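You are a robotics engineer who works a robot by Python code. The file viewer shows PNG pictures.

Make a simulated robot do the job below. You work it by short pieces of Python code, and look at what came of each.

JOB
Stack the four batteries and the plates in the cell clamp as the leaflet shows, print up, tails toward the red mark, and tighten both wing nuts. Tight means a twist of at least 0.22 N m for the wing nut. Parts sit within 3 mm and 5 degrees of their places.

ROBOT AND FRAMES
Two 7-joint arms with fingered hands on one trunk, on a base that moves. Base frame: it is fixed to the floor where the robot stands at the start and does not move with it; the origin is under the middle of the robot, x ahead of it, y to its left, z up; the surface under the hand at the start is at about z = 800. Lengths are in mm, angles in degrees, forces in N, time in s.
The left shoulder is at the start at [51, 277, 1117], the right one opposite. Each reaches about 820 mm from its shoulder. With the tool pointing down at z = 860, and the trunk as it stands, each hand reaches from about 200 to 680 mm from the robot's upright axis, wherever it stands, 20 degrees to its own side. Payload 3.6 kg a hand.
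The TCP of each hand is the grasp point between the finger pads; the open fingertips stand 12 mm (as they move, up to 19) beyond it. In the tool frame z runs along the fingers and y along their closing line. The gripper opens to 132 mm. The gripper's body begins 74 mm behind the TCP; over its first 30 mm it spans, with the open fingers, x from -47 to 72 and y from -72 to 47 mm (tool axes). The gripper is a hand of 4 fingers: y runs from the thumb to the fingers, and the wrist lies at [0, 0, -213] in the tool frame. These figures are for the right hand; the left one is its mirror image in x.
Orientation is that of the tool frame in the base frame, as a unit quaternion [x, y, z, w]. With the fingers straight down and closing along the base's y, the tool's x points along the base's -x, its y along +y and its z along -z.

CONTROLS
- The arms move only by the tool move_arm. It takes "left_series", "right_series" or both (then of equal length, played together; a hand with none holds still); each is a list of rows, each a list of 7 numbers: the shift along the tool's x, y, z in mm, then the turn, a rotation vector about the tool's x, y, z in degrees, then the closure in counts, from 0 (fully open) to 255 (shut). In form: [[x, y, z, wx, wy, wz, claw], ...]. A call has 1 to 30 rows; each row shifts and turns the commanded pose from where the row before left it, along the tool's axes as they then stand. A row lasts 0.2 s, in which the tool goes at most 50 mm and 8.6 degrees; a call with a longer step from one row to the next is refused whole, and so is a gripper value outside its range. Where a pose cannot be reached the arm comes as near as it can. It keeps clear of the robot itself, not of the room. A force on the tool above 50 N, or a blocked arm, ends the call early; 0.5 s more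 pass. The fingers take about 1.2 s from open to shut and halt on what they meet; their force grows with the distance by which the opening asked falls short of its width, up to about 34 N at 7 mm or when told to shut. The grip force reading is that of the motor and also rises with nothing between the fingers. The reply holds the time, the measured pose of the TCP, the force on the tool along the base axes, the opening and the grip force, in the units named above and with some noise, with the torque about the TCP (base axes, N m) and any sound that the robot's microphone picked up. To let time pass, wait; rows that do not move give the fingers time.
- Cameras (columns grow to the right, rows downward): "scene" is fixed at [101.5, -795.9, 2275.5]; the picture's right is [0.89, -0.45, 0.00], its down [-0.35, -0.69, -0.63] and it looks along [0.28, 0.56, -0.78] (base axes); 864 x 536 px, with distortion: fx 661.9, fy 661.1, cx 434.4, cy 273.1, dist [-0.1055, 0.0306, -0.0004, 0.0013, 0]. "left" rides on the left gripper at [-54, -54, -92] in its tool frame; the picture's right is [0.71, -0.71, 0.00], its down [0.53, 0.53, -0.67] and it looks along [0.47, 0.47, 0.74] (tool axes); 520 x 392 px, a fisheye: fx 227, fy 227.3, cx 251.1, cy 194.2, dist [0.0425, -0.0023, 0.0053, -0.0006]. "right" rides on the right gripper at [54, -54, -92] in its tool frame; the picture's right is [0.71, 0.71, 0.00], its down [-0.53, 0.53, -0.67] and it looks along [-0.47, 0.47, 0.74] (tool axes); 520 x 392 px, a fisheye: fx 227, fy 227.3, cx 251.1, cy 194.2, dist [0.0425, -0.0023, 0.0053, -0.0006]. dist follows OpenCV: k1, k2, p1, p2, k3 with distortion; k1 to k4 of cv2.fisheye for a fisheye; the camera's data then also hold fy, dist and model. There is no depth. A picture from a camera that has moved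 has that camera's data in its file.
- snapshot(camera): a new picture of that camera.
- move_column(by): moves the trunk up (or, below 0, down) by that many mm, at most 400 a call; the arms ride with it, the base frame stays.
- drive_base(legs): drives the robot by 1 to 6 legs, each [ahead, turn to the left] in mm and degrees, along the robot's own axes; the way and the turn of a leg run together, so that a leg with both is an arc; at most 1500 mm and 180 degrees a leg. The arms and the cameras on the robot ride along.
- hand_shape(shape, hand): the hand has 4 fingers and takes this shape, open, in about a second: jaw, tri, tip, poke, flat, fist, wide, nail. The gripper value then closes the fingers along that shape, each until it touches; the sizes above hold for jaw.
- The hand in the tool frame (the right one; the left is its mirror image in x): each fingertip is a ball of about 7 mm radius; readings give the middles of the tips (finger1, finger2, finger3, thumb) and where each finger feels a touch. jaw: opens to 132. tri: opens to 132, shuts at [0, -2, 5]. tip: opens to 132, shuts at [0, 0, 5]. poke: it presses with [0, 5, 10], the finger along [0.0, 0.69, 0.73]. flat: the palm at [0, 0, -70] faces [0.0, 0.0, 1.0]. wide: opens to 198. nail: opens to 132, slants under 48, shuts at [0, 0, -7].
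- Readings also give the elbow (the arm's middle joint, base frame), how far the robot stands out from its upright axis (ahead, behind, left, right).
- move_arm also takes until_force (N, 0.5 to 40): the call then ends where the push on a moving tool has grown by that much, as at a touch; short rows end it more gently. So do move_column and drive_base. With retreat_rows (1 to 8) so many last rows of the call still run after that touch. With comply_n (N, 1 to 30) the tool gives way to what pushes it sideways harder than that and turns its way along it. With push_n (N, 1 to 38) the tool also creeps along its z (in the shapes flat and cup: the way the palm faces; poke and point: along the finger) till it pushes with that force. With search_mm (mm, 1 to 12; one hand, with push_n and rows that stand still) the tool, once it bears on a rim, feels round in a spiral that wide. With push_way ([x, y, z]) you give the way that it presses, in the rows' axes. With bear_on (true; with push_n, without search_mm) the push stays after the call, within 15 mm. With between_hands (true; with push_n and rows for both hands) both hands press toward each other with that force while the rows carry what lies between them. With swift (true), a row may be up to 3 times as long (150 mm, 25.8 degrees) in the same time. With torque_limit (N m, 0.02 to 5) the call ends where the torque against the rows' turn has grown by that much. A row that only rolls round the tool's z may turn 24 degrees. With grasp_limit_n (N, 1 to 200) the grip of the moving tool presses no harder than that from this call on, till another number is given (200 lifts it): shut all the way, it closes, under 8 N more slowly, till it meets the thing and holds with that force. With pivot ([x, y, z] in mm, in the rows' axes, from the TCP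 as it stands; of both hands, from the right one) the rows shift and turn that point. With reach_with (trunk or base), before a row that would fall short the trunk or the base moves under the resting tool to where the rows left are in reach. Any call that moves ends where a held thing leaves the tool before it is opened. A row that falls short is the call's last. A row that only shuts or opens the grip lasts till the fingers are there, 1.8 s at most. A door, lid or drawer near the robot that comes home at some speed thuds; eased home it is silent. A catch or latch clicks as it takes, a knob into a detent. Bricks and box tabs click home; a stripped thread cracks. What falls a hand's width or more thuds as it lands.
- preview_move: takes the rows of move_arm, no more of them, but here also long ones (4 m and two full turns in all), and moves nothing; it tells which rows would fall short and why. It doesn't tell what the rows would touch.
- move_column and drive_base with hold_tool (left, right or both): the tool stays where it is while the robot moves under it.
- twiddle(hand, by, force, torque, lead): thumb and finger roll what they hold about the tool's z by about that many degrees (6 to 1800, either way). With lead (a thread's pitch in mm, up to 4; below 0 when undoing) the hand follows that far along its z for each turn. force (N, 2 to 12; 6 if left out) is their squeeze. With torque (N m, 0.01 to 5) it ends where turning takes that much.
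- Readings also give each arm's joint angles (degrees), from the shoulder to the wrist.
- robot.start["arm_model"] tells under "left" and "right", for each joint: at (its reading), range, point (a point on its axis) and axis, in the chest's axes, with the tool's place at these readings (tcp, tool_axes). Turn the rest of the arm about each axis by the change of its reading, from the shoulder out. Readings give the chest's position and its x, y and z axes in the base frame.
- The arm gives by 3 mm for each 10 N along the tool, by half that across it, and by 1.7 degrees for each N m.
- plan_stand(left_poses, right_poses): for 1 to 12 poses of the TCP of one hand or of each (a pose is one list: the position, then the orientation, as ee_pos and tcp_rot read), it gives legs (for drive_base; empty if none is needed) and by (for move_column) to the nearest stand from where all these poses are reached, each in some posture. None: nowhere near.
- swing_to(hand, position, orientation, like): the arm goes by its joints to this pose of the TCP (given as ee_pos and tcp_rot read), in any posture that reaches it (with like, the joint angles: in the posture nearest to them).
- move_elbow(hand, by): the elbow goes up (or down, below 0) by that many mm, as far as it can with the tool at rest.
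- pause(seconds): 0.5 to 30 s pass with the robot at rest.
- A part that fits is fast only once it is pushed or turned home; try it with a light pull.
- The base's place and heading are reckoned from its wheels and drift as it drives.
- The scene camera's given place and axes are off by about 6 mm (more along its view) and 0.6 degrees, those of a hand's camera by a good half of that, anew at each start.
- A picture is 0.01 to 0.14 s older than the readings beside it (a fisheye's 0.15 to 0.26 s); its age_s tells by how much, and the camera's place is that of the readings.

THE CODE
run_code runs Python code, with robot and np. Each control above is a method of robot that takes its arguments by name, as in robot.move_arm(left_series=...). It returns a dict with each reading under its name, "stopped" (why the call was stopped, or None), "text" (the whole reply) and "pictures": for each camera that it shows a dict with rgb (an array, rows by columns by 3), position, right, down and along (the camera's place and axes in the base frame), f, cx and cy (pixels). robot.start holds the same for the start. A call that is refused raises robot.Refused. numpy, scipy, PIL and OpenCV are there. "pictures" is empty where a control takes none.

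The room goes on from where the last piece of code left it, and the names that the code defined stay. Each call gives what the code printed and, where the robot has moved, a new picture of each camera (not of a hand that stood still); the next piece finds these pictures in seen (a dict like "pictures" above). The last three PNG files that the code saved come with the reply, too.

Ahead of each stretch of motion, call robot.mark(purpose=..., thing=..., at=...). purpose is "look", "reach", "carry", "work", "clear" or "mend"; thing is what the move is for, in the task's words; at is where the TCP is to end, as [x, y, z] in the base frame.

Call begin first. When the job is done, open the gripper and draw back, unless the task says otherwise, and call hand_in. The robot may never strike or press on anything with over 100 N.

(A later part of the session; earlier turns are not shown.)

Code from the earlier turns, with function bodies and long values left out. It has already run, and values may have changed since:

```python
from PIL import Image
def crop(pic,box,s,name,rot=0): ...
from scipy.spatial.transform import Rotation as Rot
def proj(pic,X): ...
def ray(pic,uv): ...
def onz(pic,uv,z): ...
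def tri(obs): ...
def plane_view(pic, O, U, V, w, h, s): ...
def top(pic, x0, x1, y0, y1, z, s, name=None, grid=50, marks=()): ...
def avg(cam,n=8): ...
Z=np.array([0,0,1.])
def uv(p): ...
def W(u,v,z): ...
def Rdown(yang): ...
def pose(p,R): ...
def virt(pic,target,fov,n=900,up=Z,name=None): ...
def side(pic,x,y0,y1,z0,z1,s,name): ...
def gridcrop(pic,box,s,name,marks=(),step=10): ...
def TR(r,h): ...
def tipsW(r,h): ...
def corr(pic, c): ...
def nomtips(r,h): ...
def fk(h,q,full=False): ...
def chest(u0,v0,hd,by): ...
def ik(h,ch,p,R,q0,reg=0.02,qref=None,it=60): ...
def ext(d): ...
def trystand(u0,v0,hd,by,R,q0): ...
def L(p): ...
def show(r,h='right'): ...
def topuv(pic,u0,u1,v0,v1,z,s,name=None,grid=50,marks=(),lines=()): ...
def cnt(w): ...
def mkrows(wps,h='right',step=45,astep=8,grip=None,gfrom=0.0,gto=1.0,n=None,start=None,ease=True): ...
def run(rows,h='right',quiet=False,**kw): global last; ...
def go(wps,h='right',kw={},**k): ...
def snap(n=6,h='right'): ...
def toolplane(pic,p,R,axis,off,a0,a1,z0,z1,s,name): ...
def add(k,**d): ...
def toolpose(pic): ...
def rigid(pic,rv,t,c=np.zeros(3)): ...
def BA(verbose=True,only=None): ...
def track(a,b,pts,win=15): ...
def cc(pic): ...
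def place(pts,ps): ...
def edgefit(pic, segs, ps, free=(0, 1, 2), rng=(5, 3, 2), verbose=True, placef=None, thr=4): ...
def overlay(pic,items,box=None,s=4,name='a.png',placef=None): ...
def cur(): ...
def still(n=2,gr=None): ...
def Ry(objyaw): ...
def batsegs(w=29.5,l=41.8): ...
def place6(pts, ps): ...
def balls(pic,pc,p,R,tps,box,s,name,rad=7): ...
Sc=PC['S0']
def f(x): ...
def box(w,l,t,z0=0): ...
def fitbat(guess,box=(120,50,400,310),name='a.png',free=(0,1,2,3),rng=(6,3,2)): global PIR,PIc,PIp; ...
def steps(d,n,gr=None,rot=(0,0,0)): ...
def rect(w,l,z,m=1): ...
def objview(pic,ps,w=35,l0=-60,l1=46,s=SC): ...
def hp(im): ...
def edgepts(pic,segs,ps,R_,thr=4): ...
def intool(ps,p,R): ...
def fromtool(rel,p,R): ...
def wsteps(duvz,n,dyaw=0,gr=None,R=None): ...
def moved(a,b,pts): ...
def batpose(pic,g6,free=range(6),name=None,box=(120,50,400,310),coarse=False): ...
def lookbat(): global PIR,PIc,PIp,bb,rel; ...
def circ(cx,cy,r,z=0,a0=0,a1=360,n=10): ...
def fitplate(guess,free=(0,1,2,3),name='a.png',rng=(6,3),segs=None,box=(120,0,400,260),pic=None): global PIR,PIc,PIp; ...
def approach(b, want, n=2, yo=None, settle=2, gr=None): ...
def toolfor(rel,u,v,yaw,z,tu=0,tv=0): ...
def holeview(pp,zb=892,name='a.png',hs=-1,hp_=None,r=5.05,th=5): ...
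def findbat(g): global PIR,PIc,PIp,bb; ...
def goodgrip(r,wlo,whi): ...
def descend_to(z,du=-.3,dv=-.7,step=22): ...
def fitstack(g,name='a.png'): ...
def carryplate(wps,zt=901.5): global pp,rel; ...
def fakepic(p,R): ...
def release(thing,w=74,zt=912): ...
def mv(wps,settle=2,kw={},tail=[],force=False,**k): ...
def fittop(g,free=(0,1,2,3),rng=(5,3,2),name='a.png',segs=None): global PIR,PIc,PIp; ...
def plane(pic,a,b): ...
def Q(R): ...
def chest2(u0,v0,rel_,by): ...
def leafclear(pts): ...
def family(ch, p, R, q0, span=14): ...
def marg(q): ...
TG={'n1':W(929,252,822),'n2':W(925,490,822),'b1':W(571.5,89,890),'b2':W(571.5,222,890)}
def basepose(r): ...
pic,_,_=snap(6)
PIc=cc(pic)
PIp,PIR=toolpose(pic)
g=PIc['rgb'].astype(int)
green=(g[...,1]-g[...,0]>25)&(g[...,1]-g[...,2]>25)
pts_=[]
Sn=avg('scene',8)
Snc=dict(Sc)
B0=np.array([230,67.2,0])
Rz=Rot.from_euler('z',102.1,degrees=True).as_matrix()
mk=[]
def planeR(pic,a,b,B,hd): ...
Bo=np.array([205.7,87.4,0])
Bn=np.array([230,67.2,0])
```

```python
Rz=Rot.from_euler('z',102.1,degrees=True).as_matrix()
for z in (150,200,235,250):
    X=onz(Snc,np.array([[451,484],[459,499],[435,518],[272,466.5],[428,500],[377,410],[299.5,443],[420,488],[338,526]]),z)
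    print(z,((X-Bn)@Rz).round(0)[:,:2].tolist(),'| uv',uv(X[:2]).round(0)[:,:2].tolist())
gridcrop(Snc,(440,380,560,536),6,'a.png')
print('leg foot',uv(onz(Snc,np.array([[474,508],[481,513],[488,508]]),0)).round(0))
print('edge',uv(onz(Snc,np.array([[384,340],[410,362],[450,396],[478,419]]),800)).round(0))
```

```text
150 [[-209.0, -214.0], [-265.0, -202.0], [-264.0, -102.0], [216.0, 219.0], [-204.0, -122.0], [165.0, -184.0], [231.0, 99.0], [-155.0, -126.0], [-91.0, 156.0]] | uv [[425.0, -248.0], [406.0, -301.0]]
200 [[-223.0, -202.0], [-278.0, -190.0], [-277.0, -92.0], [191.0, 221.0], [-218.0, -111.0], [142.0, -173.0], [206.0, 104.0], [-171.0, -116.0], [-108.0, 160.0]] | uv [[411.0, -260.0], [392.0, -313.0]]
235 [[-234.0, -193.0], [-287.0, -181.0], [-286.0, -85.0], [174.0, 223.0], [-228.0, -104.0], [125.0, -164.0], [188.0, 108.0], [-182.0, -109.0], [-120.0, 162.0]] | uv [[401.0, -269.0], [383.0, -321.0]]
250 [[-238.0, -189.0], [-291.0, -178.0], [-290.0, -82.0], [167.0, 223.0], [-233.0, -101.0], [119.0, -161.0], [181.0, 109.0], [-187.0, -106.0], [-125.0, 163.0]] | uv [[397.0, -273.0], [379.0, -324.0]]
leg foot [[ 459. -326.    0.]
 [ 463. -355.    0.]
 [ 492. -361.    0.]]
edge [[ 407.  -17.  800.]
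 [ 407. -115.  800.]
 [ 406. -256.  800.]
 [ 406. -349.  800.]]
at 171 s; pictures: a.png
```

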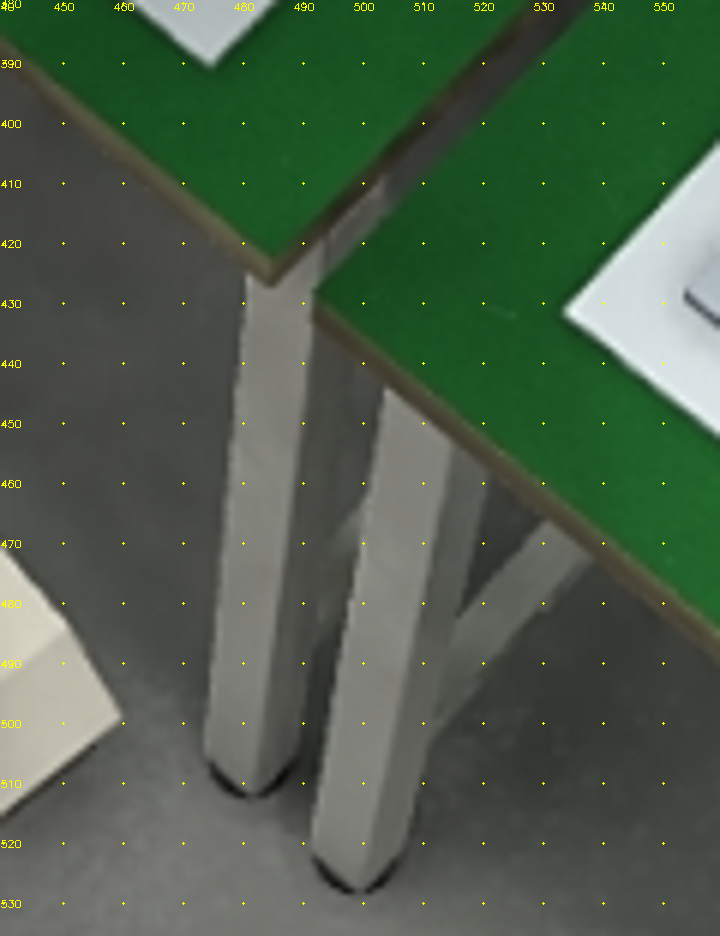

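```python
r=robot.drive_base(legs=[[-95,-17],[0,19]]);last=r;show(r,'right');print(basepose(r),r['stopped'])
print([l for l in r['text'].split('\n') if not l.startswith(('left_','right_'))])
def edgeu():
    global PIc,PIp,PIR
    pic,_,_=snap(4);PIc=cc(pic);PIp,PIR=toolpose(pic)
    g=PIc['rgb'].astype(int);green=(g[...,1]-g[...,0]>25)&(g[...,1]-g[...,2]>25);pts_=[]
    for row in (15,35,55,75,95):
        xs=np.where(green[row,130:400])[0]+130
        if len(xs):
            k=np.where(np.diff(xs)>12)[0];pts_.append([(xs[k[0]] if len(k) else xs[-1])+.5,row])
    print(uv(onz(PIc,np.array(pts_),804)).round(1)[:,:2].tolist())
edgeu()
```

```text
t 173.6 stop: None | uvz [398.1 232.2 959.4] yaw 194.38 zax [-0.002  0.003 -1.   ] F [ 1.1 -0.9 -0.2] M [-0.02 -0.02  0.02] w 50.7 gf 0.0
   q [56.5, 38.9, -86.6, 106.3, 59.4, -72.5, -6.4] elbow [ 655.  154. 1275.] tips [[31.6, -0.7, 5.1], [-0.7, 32.4, 5.3], [-32.2, -0.5, 4.3], [-0.4, -31.1, 4.9]] {}
(array([222.4, -99.8]), 84.9) None
['time_s: 173.6', 'trunk travel left (down, up): [-671.0, 4.0]', 'robot x, y, heading: [242.9, -20.3, 104.3]', 'stands out: [509.0, 259.0, 577.0, 478.0]', 'chest position: [242.6, -20.4, 1394.1]', 'chest axes: [[-0.252, 0.9677, -0.0007], [-0.9677, -0.252, -0.0001], [-0.0002, 0.0007, 1.0]]']
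[[482.9, 202.1], [412.0, 170.9], [412.5, 198.5], [412.1, 225.7], [411.6, 253.7]]
at 174 s; pictures: scene, right, left
```

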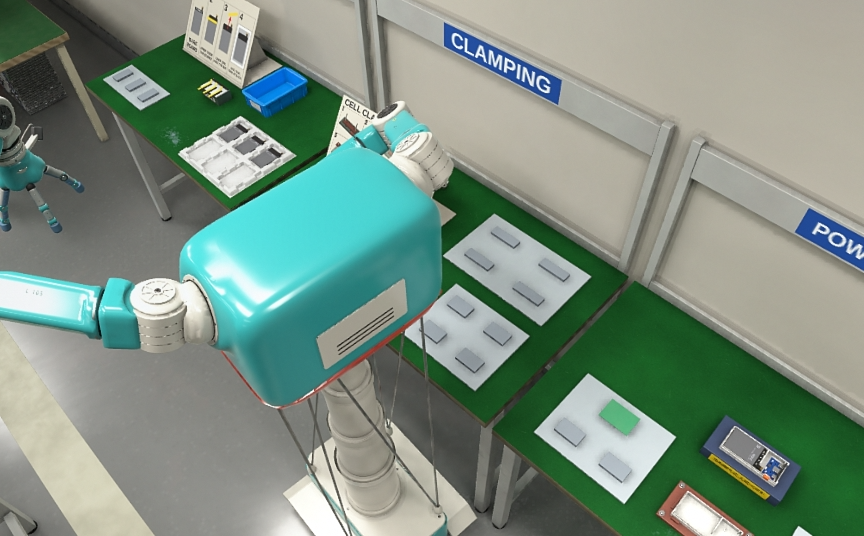

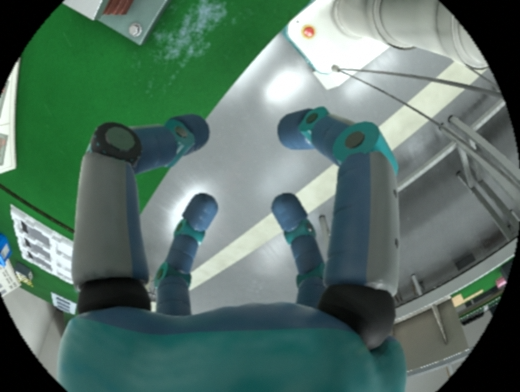

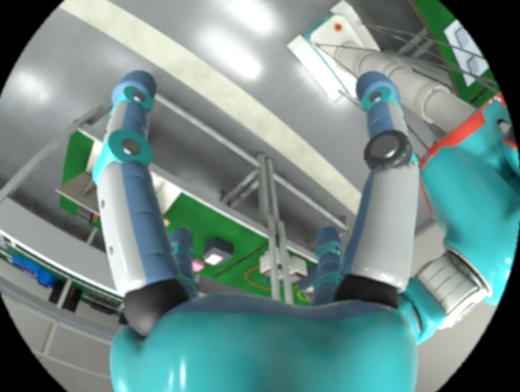

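```python
r=robot.drive_base(legs=[[80,5.7],[360,0]]);last=r;show(r,'right');print(basepose(r),r['stopped'])
print([l for l in r['text'].split('\n') if not l.startswith(('left_','right_'))])
edgeu()
```

```text
t 177.1 stop: None | uvz [356.2 681.  958.8] yaw 200.36 zax [-0.003  0.    -1.   ] F [-0.7 -0.5  0.5] M [-0.03 -0.01  0.05] w 50.7 gf 0.0
   q [56.5, 38.9, -86.6, 106.3, 59.5, -72.5, -6.5] elbow [ 624.  629. 1274.] tips [[31.6, -0.7, 5.1], [-0.7, 32.4, 5.3], [-32.2, -0.5, 4.3], [-0.4, -31.1, 4.9]] {}
(array([213. , 337.5]), 91.2) None
['time_s: 177.1', 'trunk travel left (down, up): [-671.0, 4.0]', 'robot x, y, heading: [88.8, 389.1, 110.6]', 'stands out: [507.0, 254.0, 577.0, 478.0]', 'chest position: [93.3, 389.5, 1393.9]', 'chest axes: [[-0.3493, 0.937, 0.0004], [-0.937, -0.3493, 0.0], [0.0001, -0.0004, 1.0]]']
[[476.5, 685.8], [443.6, 686.1], [412.0, 686.2], [409.7, 713.0], [409.9, 743.5]]
at 177 s; pictures: scene, right, left
```

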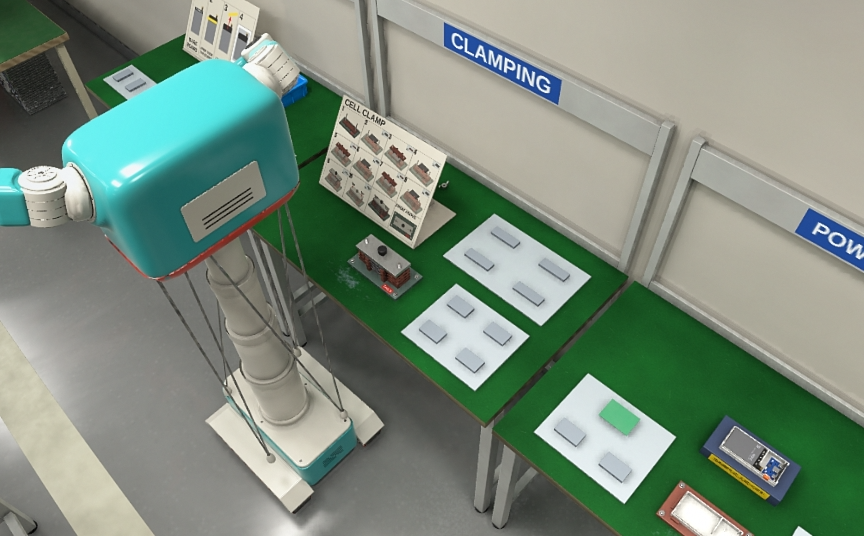

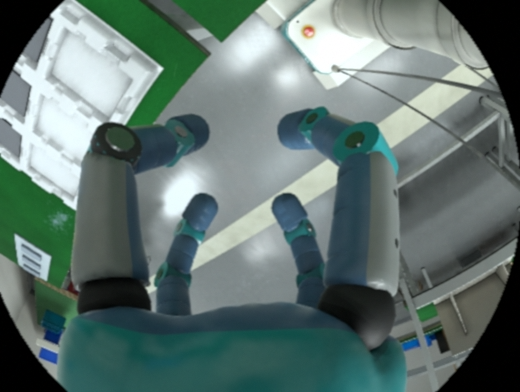

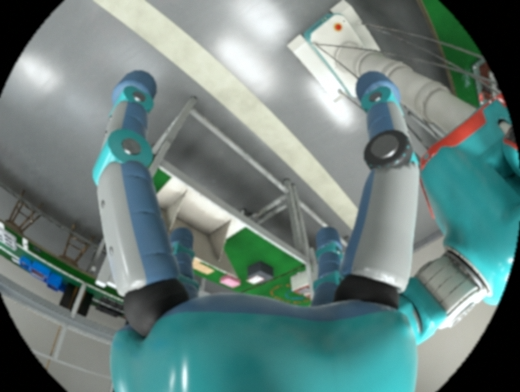

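```python
Sn=avg('scene',12);Snc=dict(Sc);Snc['rgb']=Sn['rgb']
gridcrop(Snc,(310,80,480,310),5,'a.png',step=20)
ch=(np.array(last['chest position']),np.array(last['chest axes']).T)
for by in (0,-50):
    c_=(ch[0]+[0,0,by],ch[1]);s=''
    for k,p in TG.items():
        F=family(c_,p,Rdown(154),[40,80,-100,80,60,-40,-20] if k[0]=='n' else [20,70,-120,130,0,-50,0])
        if not F: print(k,'none');continue
        q,pts=max(F,key=lambda f:marg(f[0]));print(by,k,q.round(0),uv(pts[3]).round(0),round(leafclear(pts)),'cl range',[round(f(leafclear(x[1]) for x in F)) for f in (min,max)])
Rn=Rdown(154.4)
wp=[(W(560,640,1060),Rdown(185)),(W(760,560,1125),Rdown(165)),(W(905,480,1110),Rn),(W(925,470,960),Rn),(W(925,490,822),Rn)]
rows=mkrows(wp,start=cur(),step=45);print(len(rows),robot.preview_move(right_series=rows)['text'][:400])
```

```text
0 n1 [-13.  72. -92.  49.  31.  27.  15.] [ 788.  316. 1279.] 85 cl range [73, 85]
0 n2 [ -0.  69. -57.  48. 117. -35. -89.] [ 782.  381. 1262.] 79 cl range [11, 82]
0 b1 [ -27.   64. -108.  108.  -50.  -60.   79.] [ 759.  241. 1262.] 174 cl range [151, 222]
0 b2 [   2.   67. -123.  124.  -31.  -64.   76.] [ 778.  360. 1252.] 158 cl range [154, 213]
-50 n1 [-11.  83. -96.  64.  41.  26.   6.] [ 806.  330. 1285.] 90 cl range [81, 90]
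-50 n2 [ -9.  78. -46.  62. 109. -37. -79.] [ 801.  357. 1260.] 84 cl range [6, 86]
-50 b1 [ -28.   69. -113.  116.  -54.  -65.   78.] [ 773.  246. 1238.] 156 cl range [119, 207]
-50 b2 [   9.   70. -135.  134.  -35.  -71.   79.] [ 785.  381. 1217.] 138 cl range [134, 202]
25 every row is in reach
right fingertips at the last pose, as now bent (base frame): [[695.0, 743.0, 817.0], [680.0, 785.0, 817.0], [723.0, 800.0, 817.0], [737.0, 758.0, 817.0]]
at 177 s; pictures: scene, a.png
```

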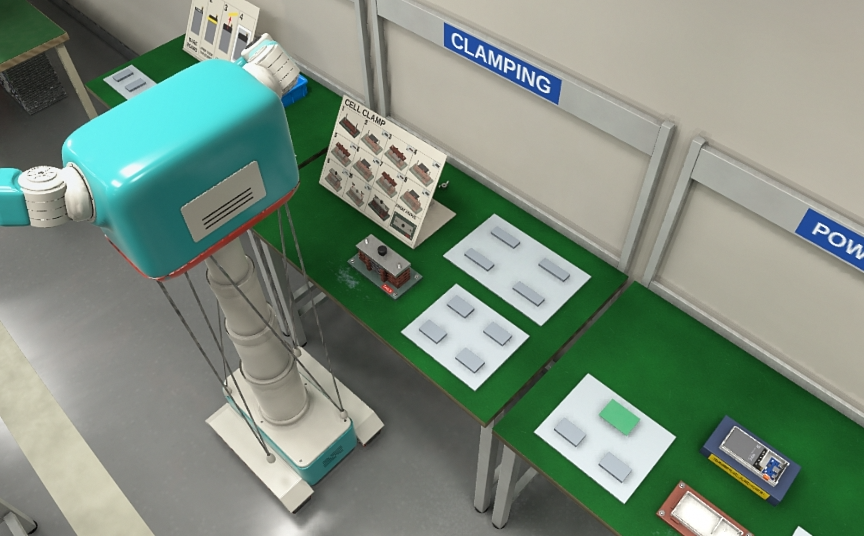

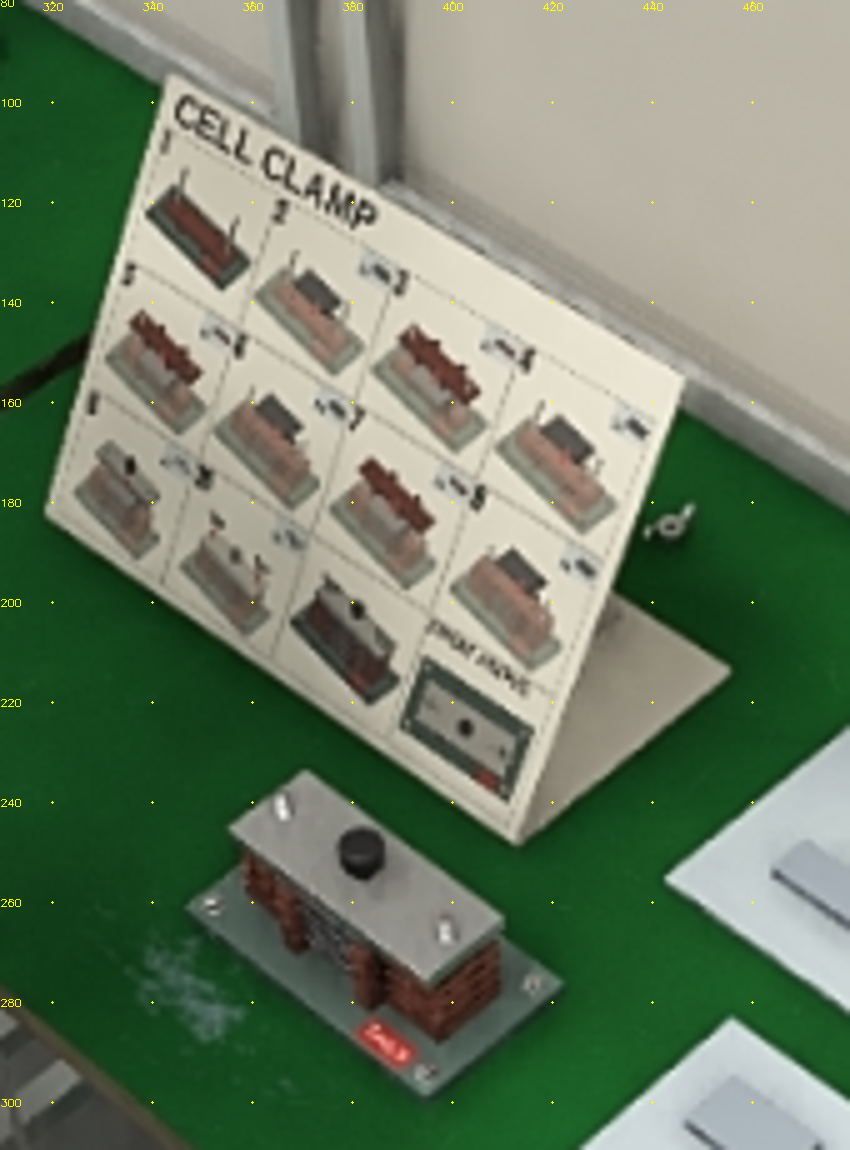

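```python
robot.mark(purpose='reach',thing='far wing nut',at=L(W(925,490,820)))
mv([(W(540,650,1060),Rdown(185)),(W(750,570,1130),Rdown(165)),(W(895,490,1118),Rn),(W(920,475,1030),Rn)],step=45)
def armcheck():
    r=robot.snapshot(camera='right');ch=(np.array(r['chest position']),np.array(r['chest axes']).T);q=np.array(r['right_joint angles'])
    t,Rt,pts,axs=fk('right',q,True);P_=ch[0]+pts@ch[1].T;print('q',q,'elbow',uv(P_[3]).round(0),'leaflet clearance',round(leafclear(P_)),'chest z',ch[0][2]);return ch,q
ch,q=armcheck()
pic,_,_=snap(8);PIc=cc(pic);PIp,PIR=toolpose(pic);N2a=PIc
Image.fromarray(topuv(PIc,820,1060,380,640,812,4)).save('a.png')
```

```text
t 181.3 stop: None | uvz [ 922.7  478.9 1031.7] yaw 154.58 zax [ 0.002 -0.002 -1.   ] F [-0.7  0.2  0.7] M [-0.    0.02 -0.02] w 50.7 gf 0.1
   q [44.5, 111.8, -113.1, 90.6, 133.3, -29.7, -86.7] elbow [ 800.  373. 1485.] tips [[31.6, -0.7, 5.1], [-0.7, 32.4, 5.3], [-32.2, -0.5, 4.3], [-0.4, -31.1, 4.9]] {}
   >> ["right joints allow a turn about the tool's z of: [260.0, -80.0]"]
   cam-derived [ 922.9  477.5 1030.9] 154.51
Traceback (most recent call last):
  File "code125", line 6, in <module>
    ch,q=armcheck()
         ~~~~~~~~^^
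  File "code125", line 4, in armcheck
    r=robot.snapshot(camera='right');ch=(np.array(r['chest position']),np.array(r['chest axes']).T);q=np.array(r['right_joint angles'])
                                                  ~^^^^^^^^^^^^^^^^^^
KeyError: 'chest position'
at 181 s; pictures: scene, right
```

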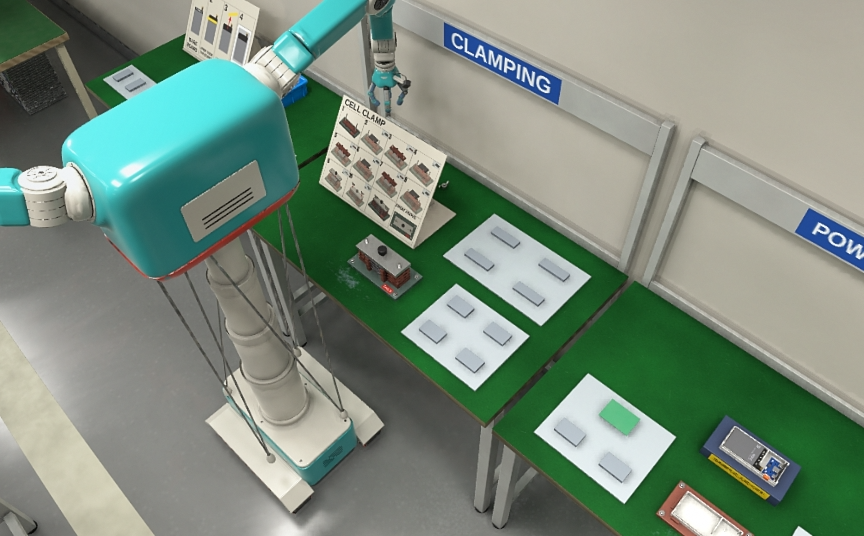

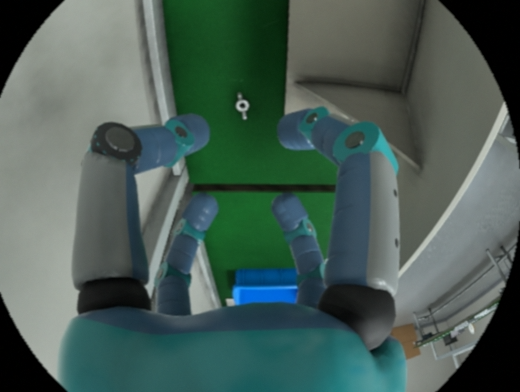

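```python
def armcheck(r=None):
    r=r or last;ch=(np.array(r['chest position']),np.array(r['chest axes']).T);q=np.array(r['right_joint angles'])
    t,Rt,pts,axs=fk('right',q,True);P_=ch[0]+pts@ch[1].T;print('q',q,'elbow',uv(P_[3]).round(0),'leaflet clearance',round(leafclear(P_)),'chest z',ch[0][2]);return ch,q
ch,q=armcheck()
pic,_,_=snap(8);PIc=cc(pic);PIp,PIR=toolpose(pic);N2a=PIc
Image.fromarray(topuv(PIc,820,1080,390,700,808,3.4)).save('a.png')
Image.fromarray(topuv(PIc,895,955,480,545,815,14)).save('b.png')
```

```text
q [  44.5  111.8 -113.1   90.6  133.3  -29.7  -86.7] elbow [ 799.  372. 1486.] leaflet clearance 159 chest z 1394.7
at 181 s; pictures: a.png, b.png
```

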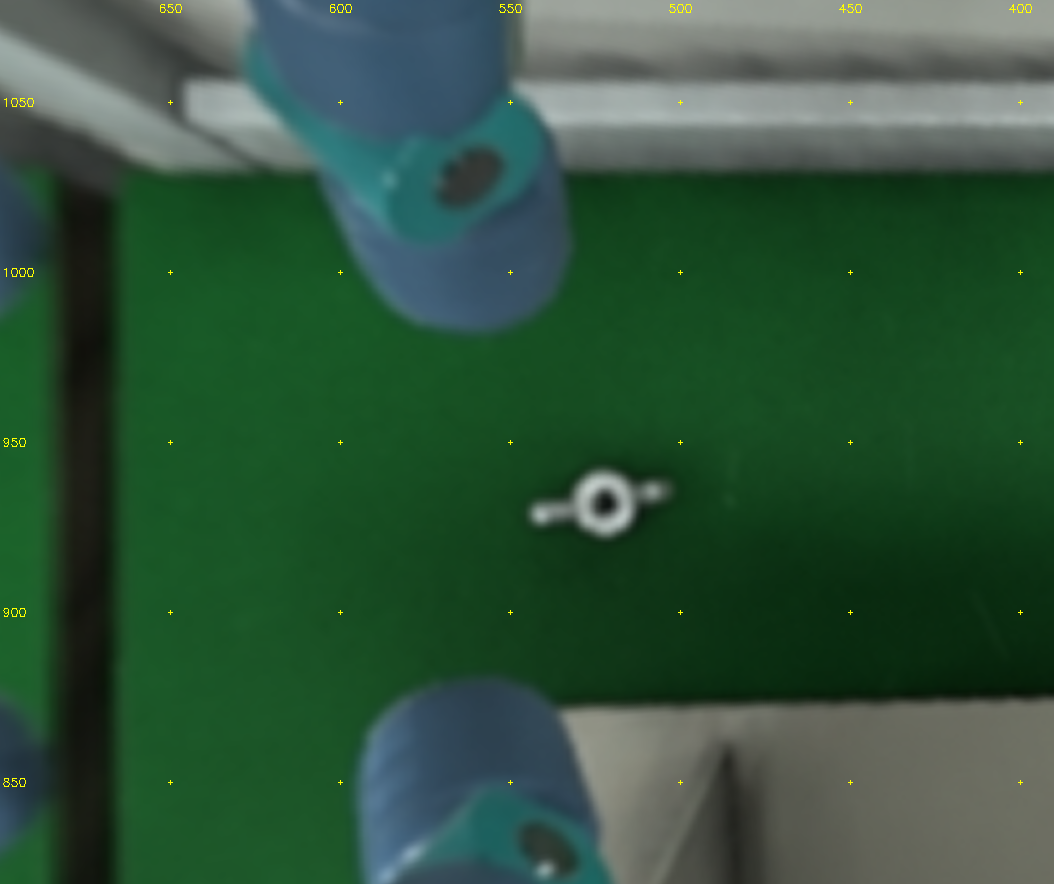

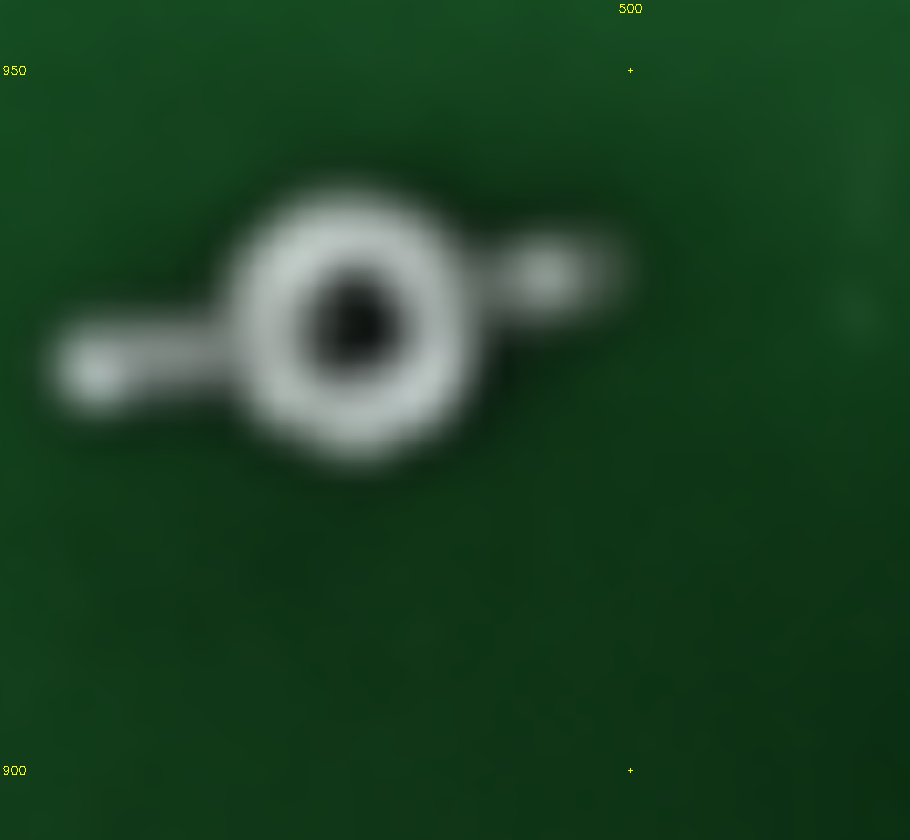

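```python
robot.mark(purpose='reach',thing='far wing nut',at=L(W(932,520,818)))
r=robot.move_column(by=-60);last=r;show(r,'right');armcheck()
Rn2=Rdown(154.4+11.7)
rows=mkrows([(W(930,515,900),Rn2),(W(932,520,815),Rn2)],start=cur(),step=40);print(robot.preview_move(right_series=rows)['text'][:300])
mv([(W(929,512,915),Rn2),(W(931,519,875),Rn2)],step=40,grip=cnt(44));armcheck()
pic,_,_=snap(8);PIc=cc(pic);PIp,PIR=toolpose(pic);N2b=PIc
gridcrop(PIc,(190,80,300,190),9,'a.png')
```

```text
t 182.6 stop: None | uvz [920.4 477.3 969.8] yaw 154.58 zax [ 0.002 -0.002 -1.   ] F [ 0.3 -0.  -0.1] M [-0.   -0.01  0.01] w 50.7 gf 0.1
   q [27.7, 112.1, -96.8, 91.5, 134.9, -29.0, -87.0] elbow [ 797.  372. 1428.] tips [[31.6, -0.7, 5.1], [-0.7, 32.4, 5.3], [-32.2, -0.5, 4.3], [-0.4, -31.1, 4.9]] {}
q [ 27.7 112.1 -96.8  91.5 134.9 -29.  -87. ] elbow [ 798.  372. 1428.] leaflet clearance 118 chest z 1334.9
every row is in reach
right fingertips at the last pose, as now bent (base frame): [[699.0, 770.0, 810.0], [675.0, 808.0, 810.0], [714.0, 832.0, 810.0], [736.0, 793.0, 810.0]]
t 184.1 stop: None | uvz [930.  520.4 875.8] yaw 165.94 zax [ 0.  0. -1.] F [-0.7 -0.3 -0.2] M [-0.   -0.01 -0.01] w 44.2 gf 0.0
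   q [23.9, 92.8, -93.2, 72.1, 136.8, -29.2, -98.9] elbow [ 808.  414. 1333.] tips [[29.5, -0.3, 4.6], [0.1, 27.8, 5.5], [-28.4, -0.3, 5.2], [0.6, -29.2, 5.1]] {}
   >> ["right joints allow a turn about the tool's z of: [290.0, -80.0]"]
   cam-derived [929.3 518.9 875.1] 165.91
q [ 23.9  92.8 -93.2  72.1 136.8 -29.2 -98.9] elbow [ 808.  415. 1332.] leaflet clearance 101 chest z 1334.9
at 184 s; pictures: scene, right, left, a.png
```

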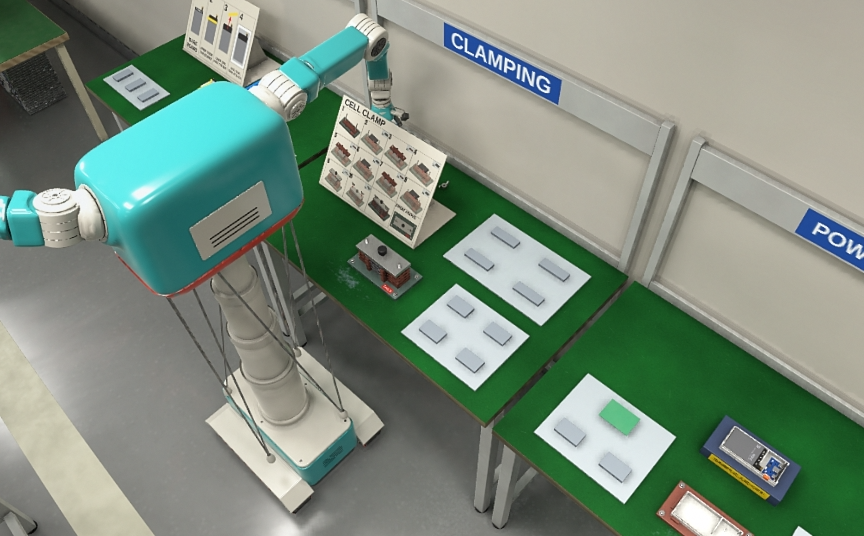

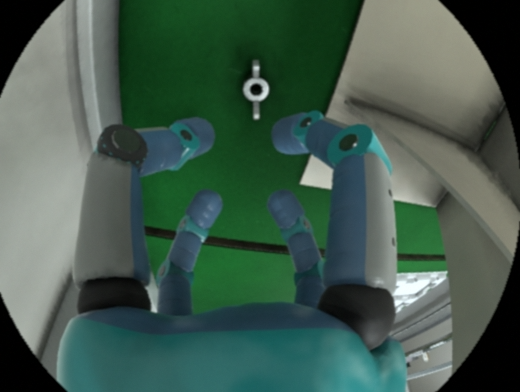

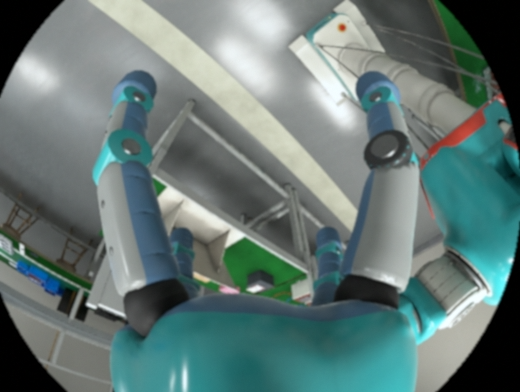

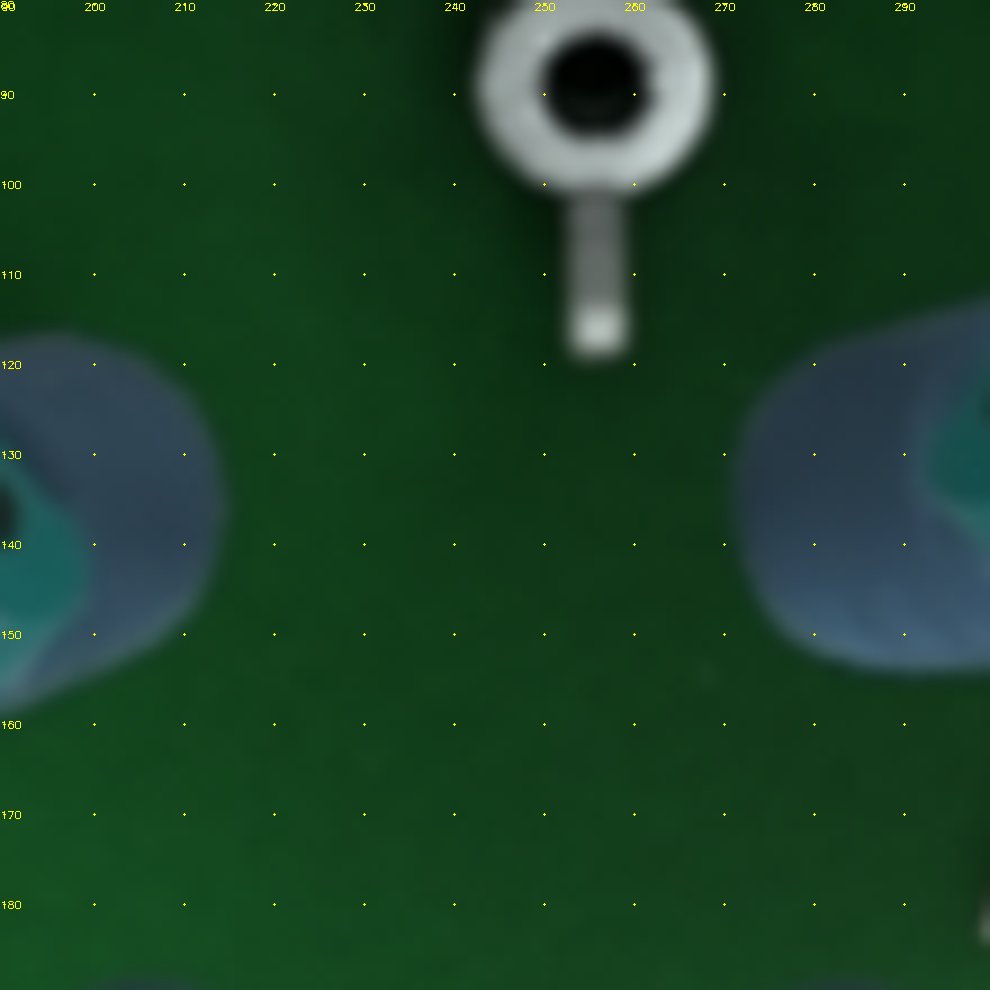

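```python
Image.fromarray(topuv(N2b,820,1080,390,700,808,3.4)).save('a.png')
Image.fromarray(topuv(N2a,820,1080,390,700,808,3.4)).save('b.png')
print(uv(N2a['position']),uv(N2b['position']),N2a.get('age_s'),N2b.get('age_s'))
X,e=tri([(N2a,np.array([242.,106])),(N2b,np.array([255.6,88.5]))]);print(uv(X),e)
gridcrop(N2b,(215,50,295,130),11,'c.png')
```

```text
[ 919.11713174  410.40748626 1119.5389545 ] [939.15391924 452.78661581 964.01561395] 0.243 0.235
[931.96560918 464.59033449 948.48148888] [array([-7.6, -9.5]), array([46.5, 98.4])]
at 184 s; pictures: a.png, b.png, c.png
```

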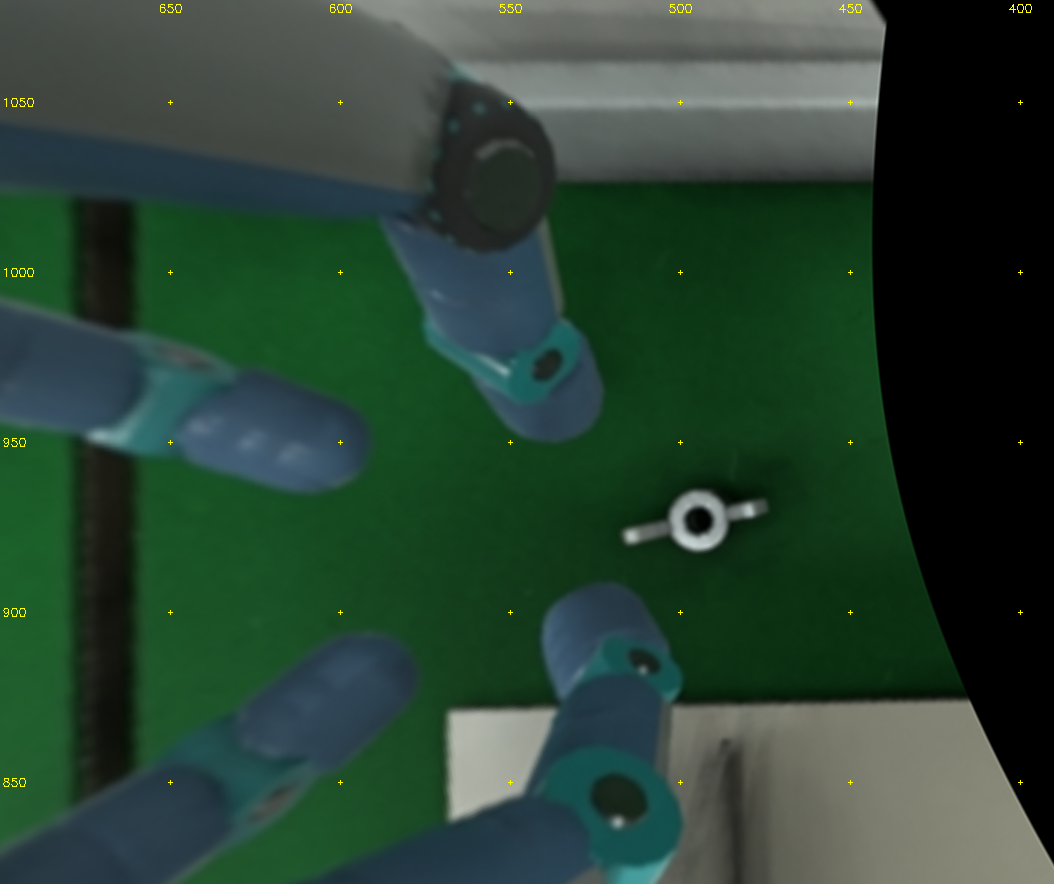

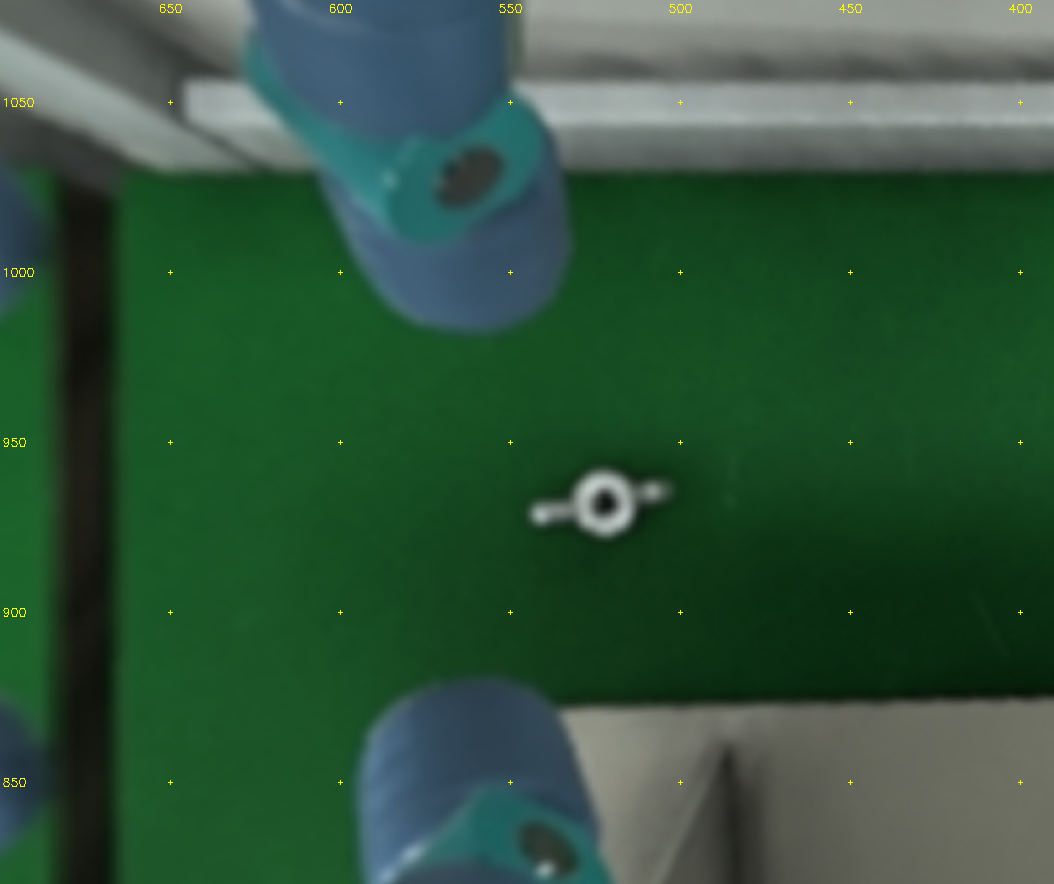

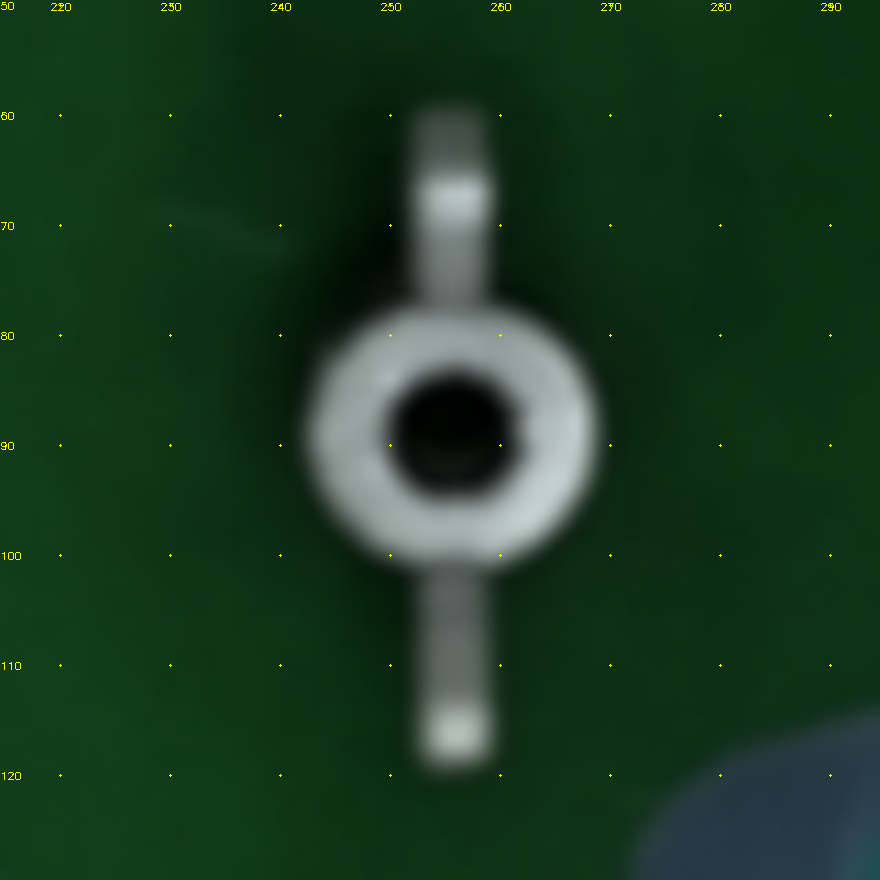

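```python
r=robot.pause(seconds=1.0);print(r['text'].split('\n')[-3:])
pic,_,_=snap(8);PIc=cc(pic);PIp,PIR=toolpose(pic);N2c=PIc
Image.fromarray(np.hstack([N2a['rgb'][20:200,150:350],N2b['rgb'][20:200,150:350],N2c['rgb'][20:200,150:350]])).resize((1800,540),Image.BICUBIC).save('a.png')
print(uv(PIp))
```

```text
['stands out: [508.0, 253.0, 578.0, 772.0]', 'chest position: [93.0, 388.7, 1334.9]', 'chest axes: [[-0.3495, 0.937, -0.0017], [-0.937, -0.3495, 0.0], [-0.0005, 0.0016, 1.0]]']
[929.3901785  518.76909893 875.27209241]
at 185 s; pictures: scene, a.png
```

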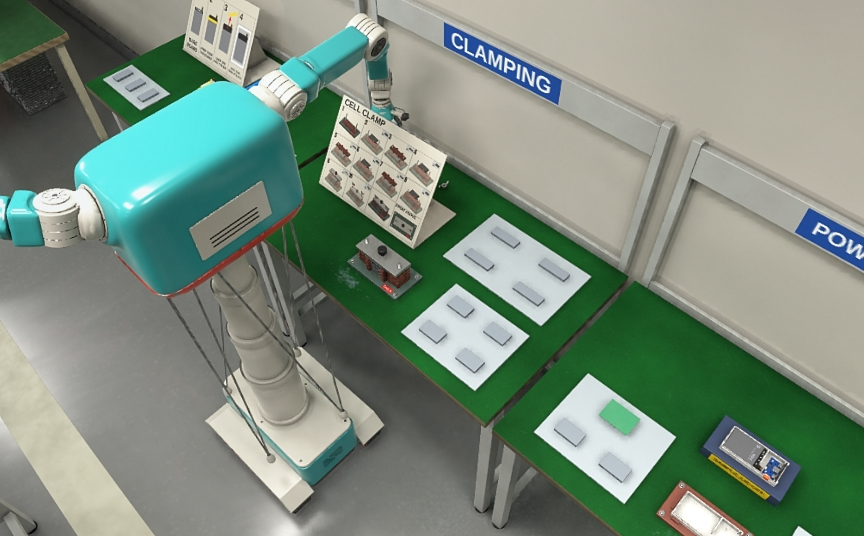

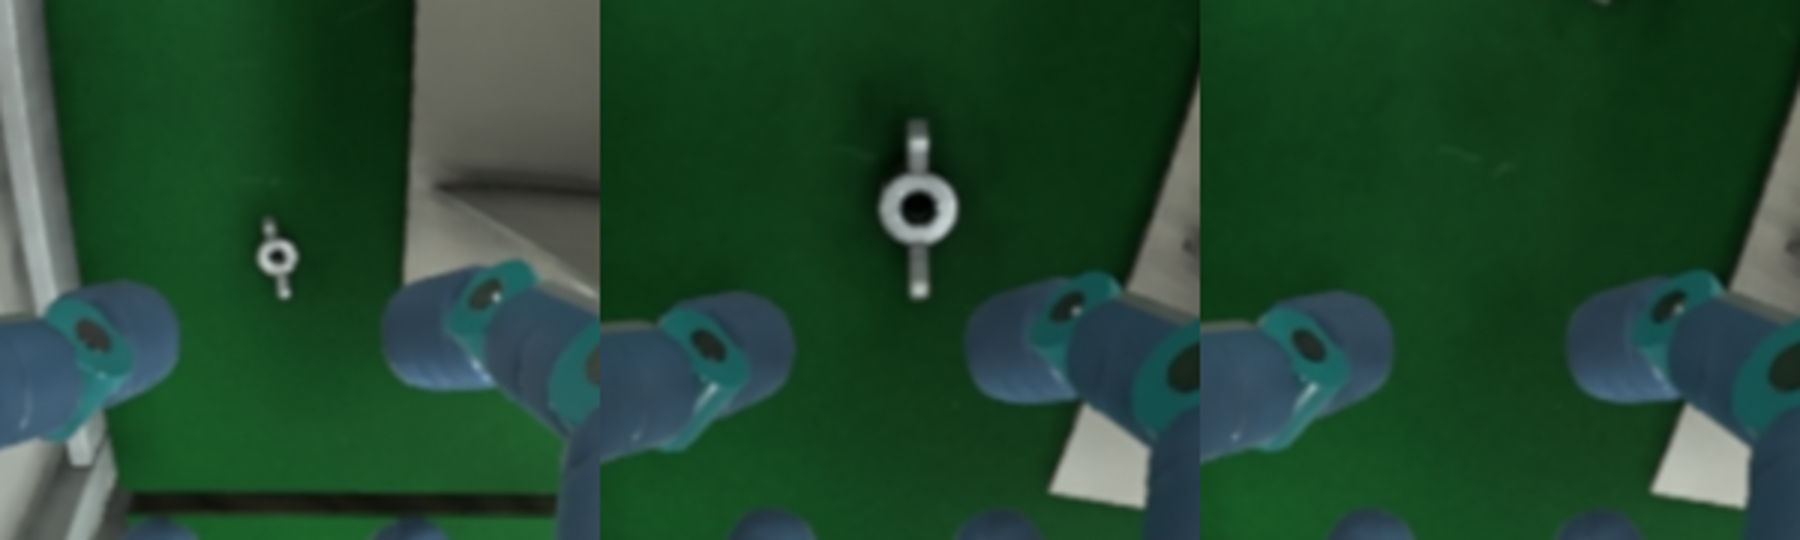

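```python
ims=[N2c['rgb'][0:120,190:350]]
for i in range(2):
    robot.pause(seconds=1.0)
    pic,_,_=snap(6);PIc=cc(pic);PIp,PIR=toolpose(pic);ims.append(PIc['rgb'][0:120,190:350])
N2d=PIc
Image.fromarray(np.hstack(ims)).resize((1920,480),Image.BICUBIC).save('a.png')
Image.fromarray(PIc['rgb']).save('b.png')
```

```text
at 187 s; pictures: scene, a.png, b.png
```

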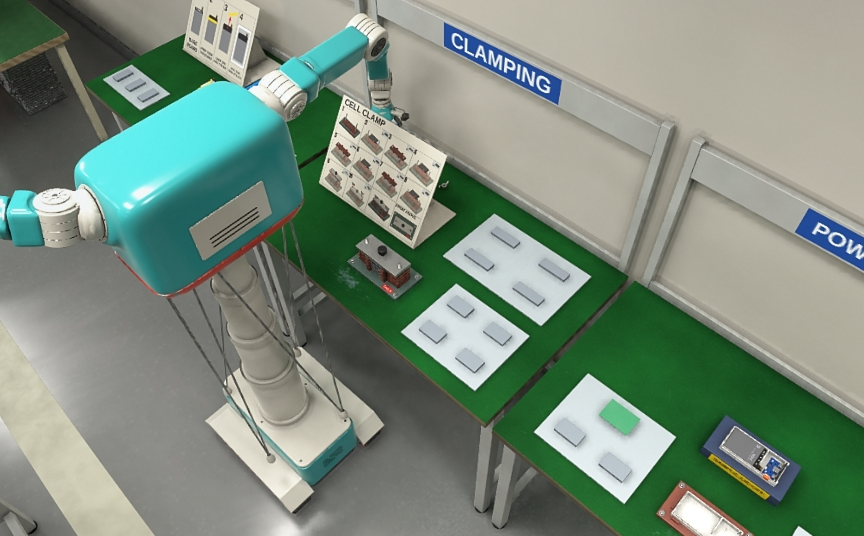

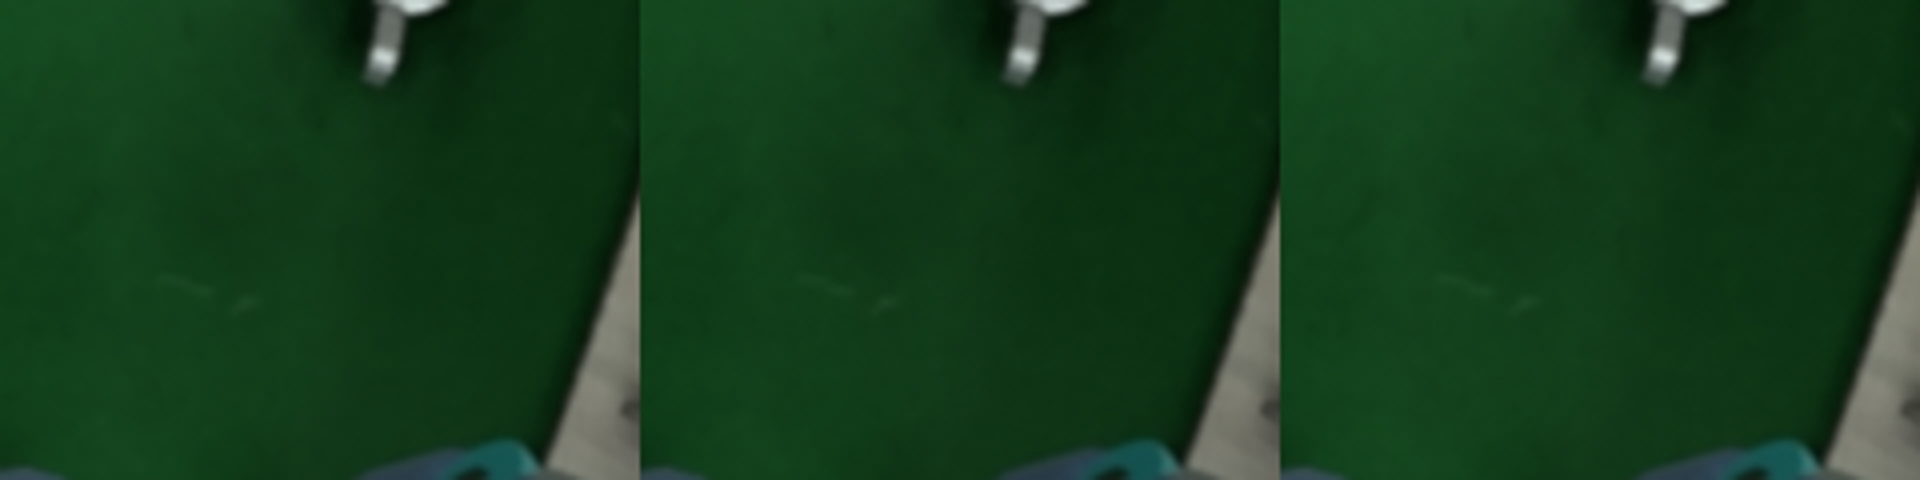

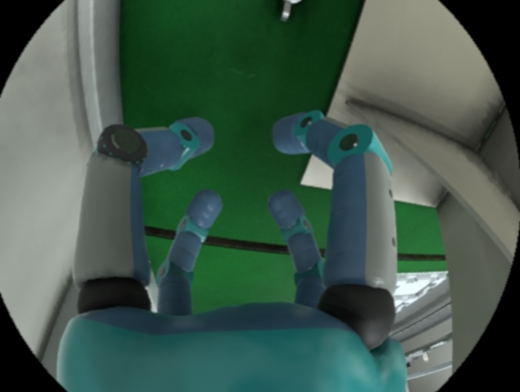

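```python
Image.fromarray(topuv(PIc,880,950,410,480,815,12,grid=10)).save('a.png')
gridcrop(N2a,(370,70,520,320),4,'b.png')
print(uv(onz(PIc,np.array([[285.7,15.],[294,3.]]),822)).round(1))
```

```text
[[921.4 442.7 822. ]
 [918.6 434.6 822. ]]
at 187 s; pictures: a.png, b.png
```

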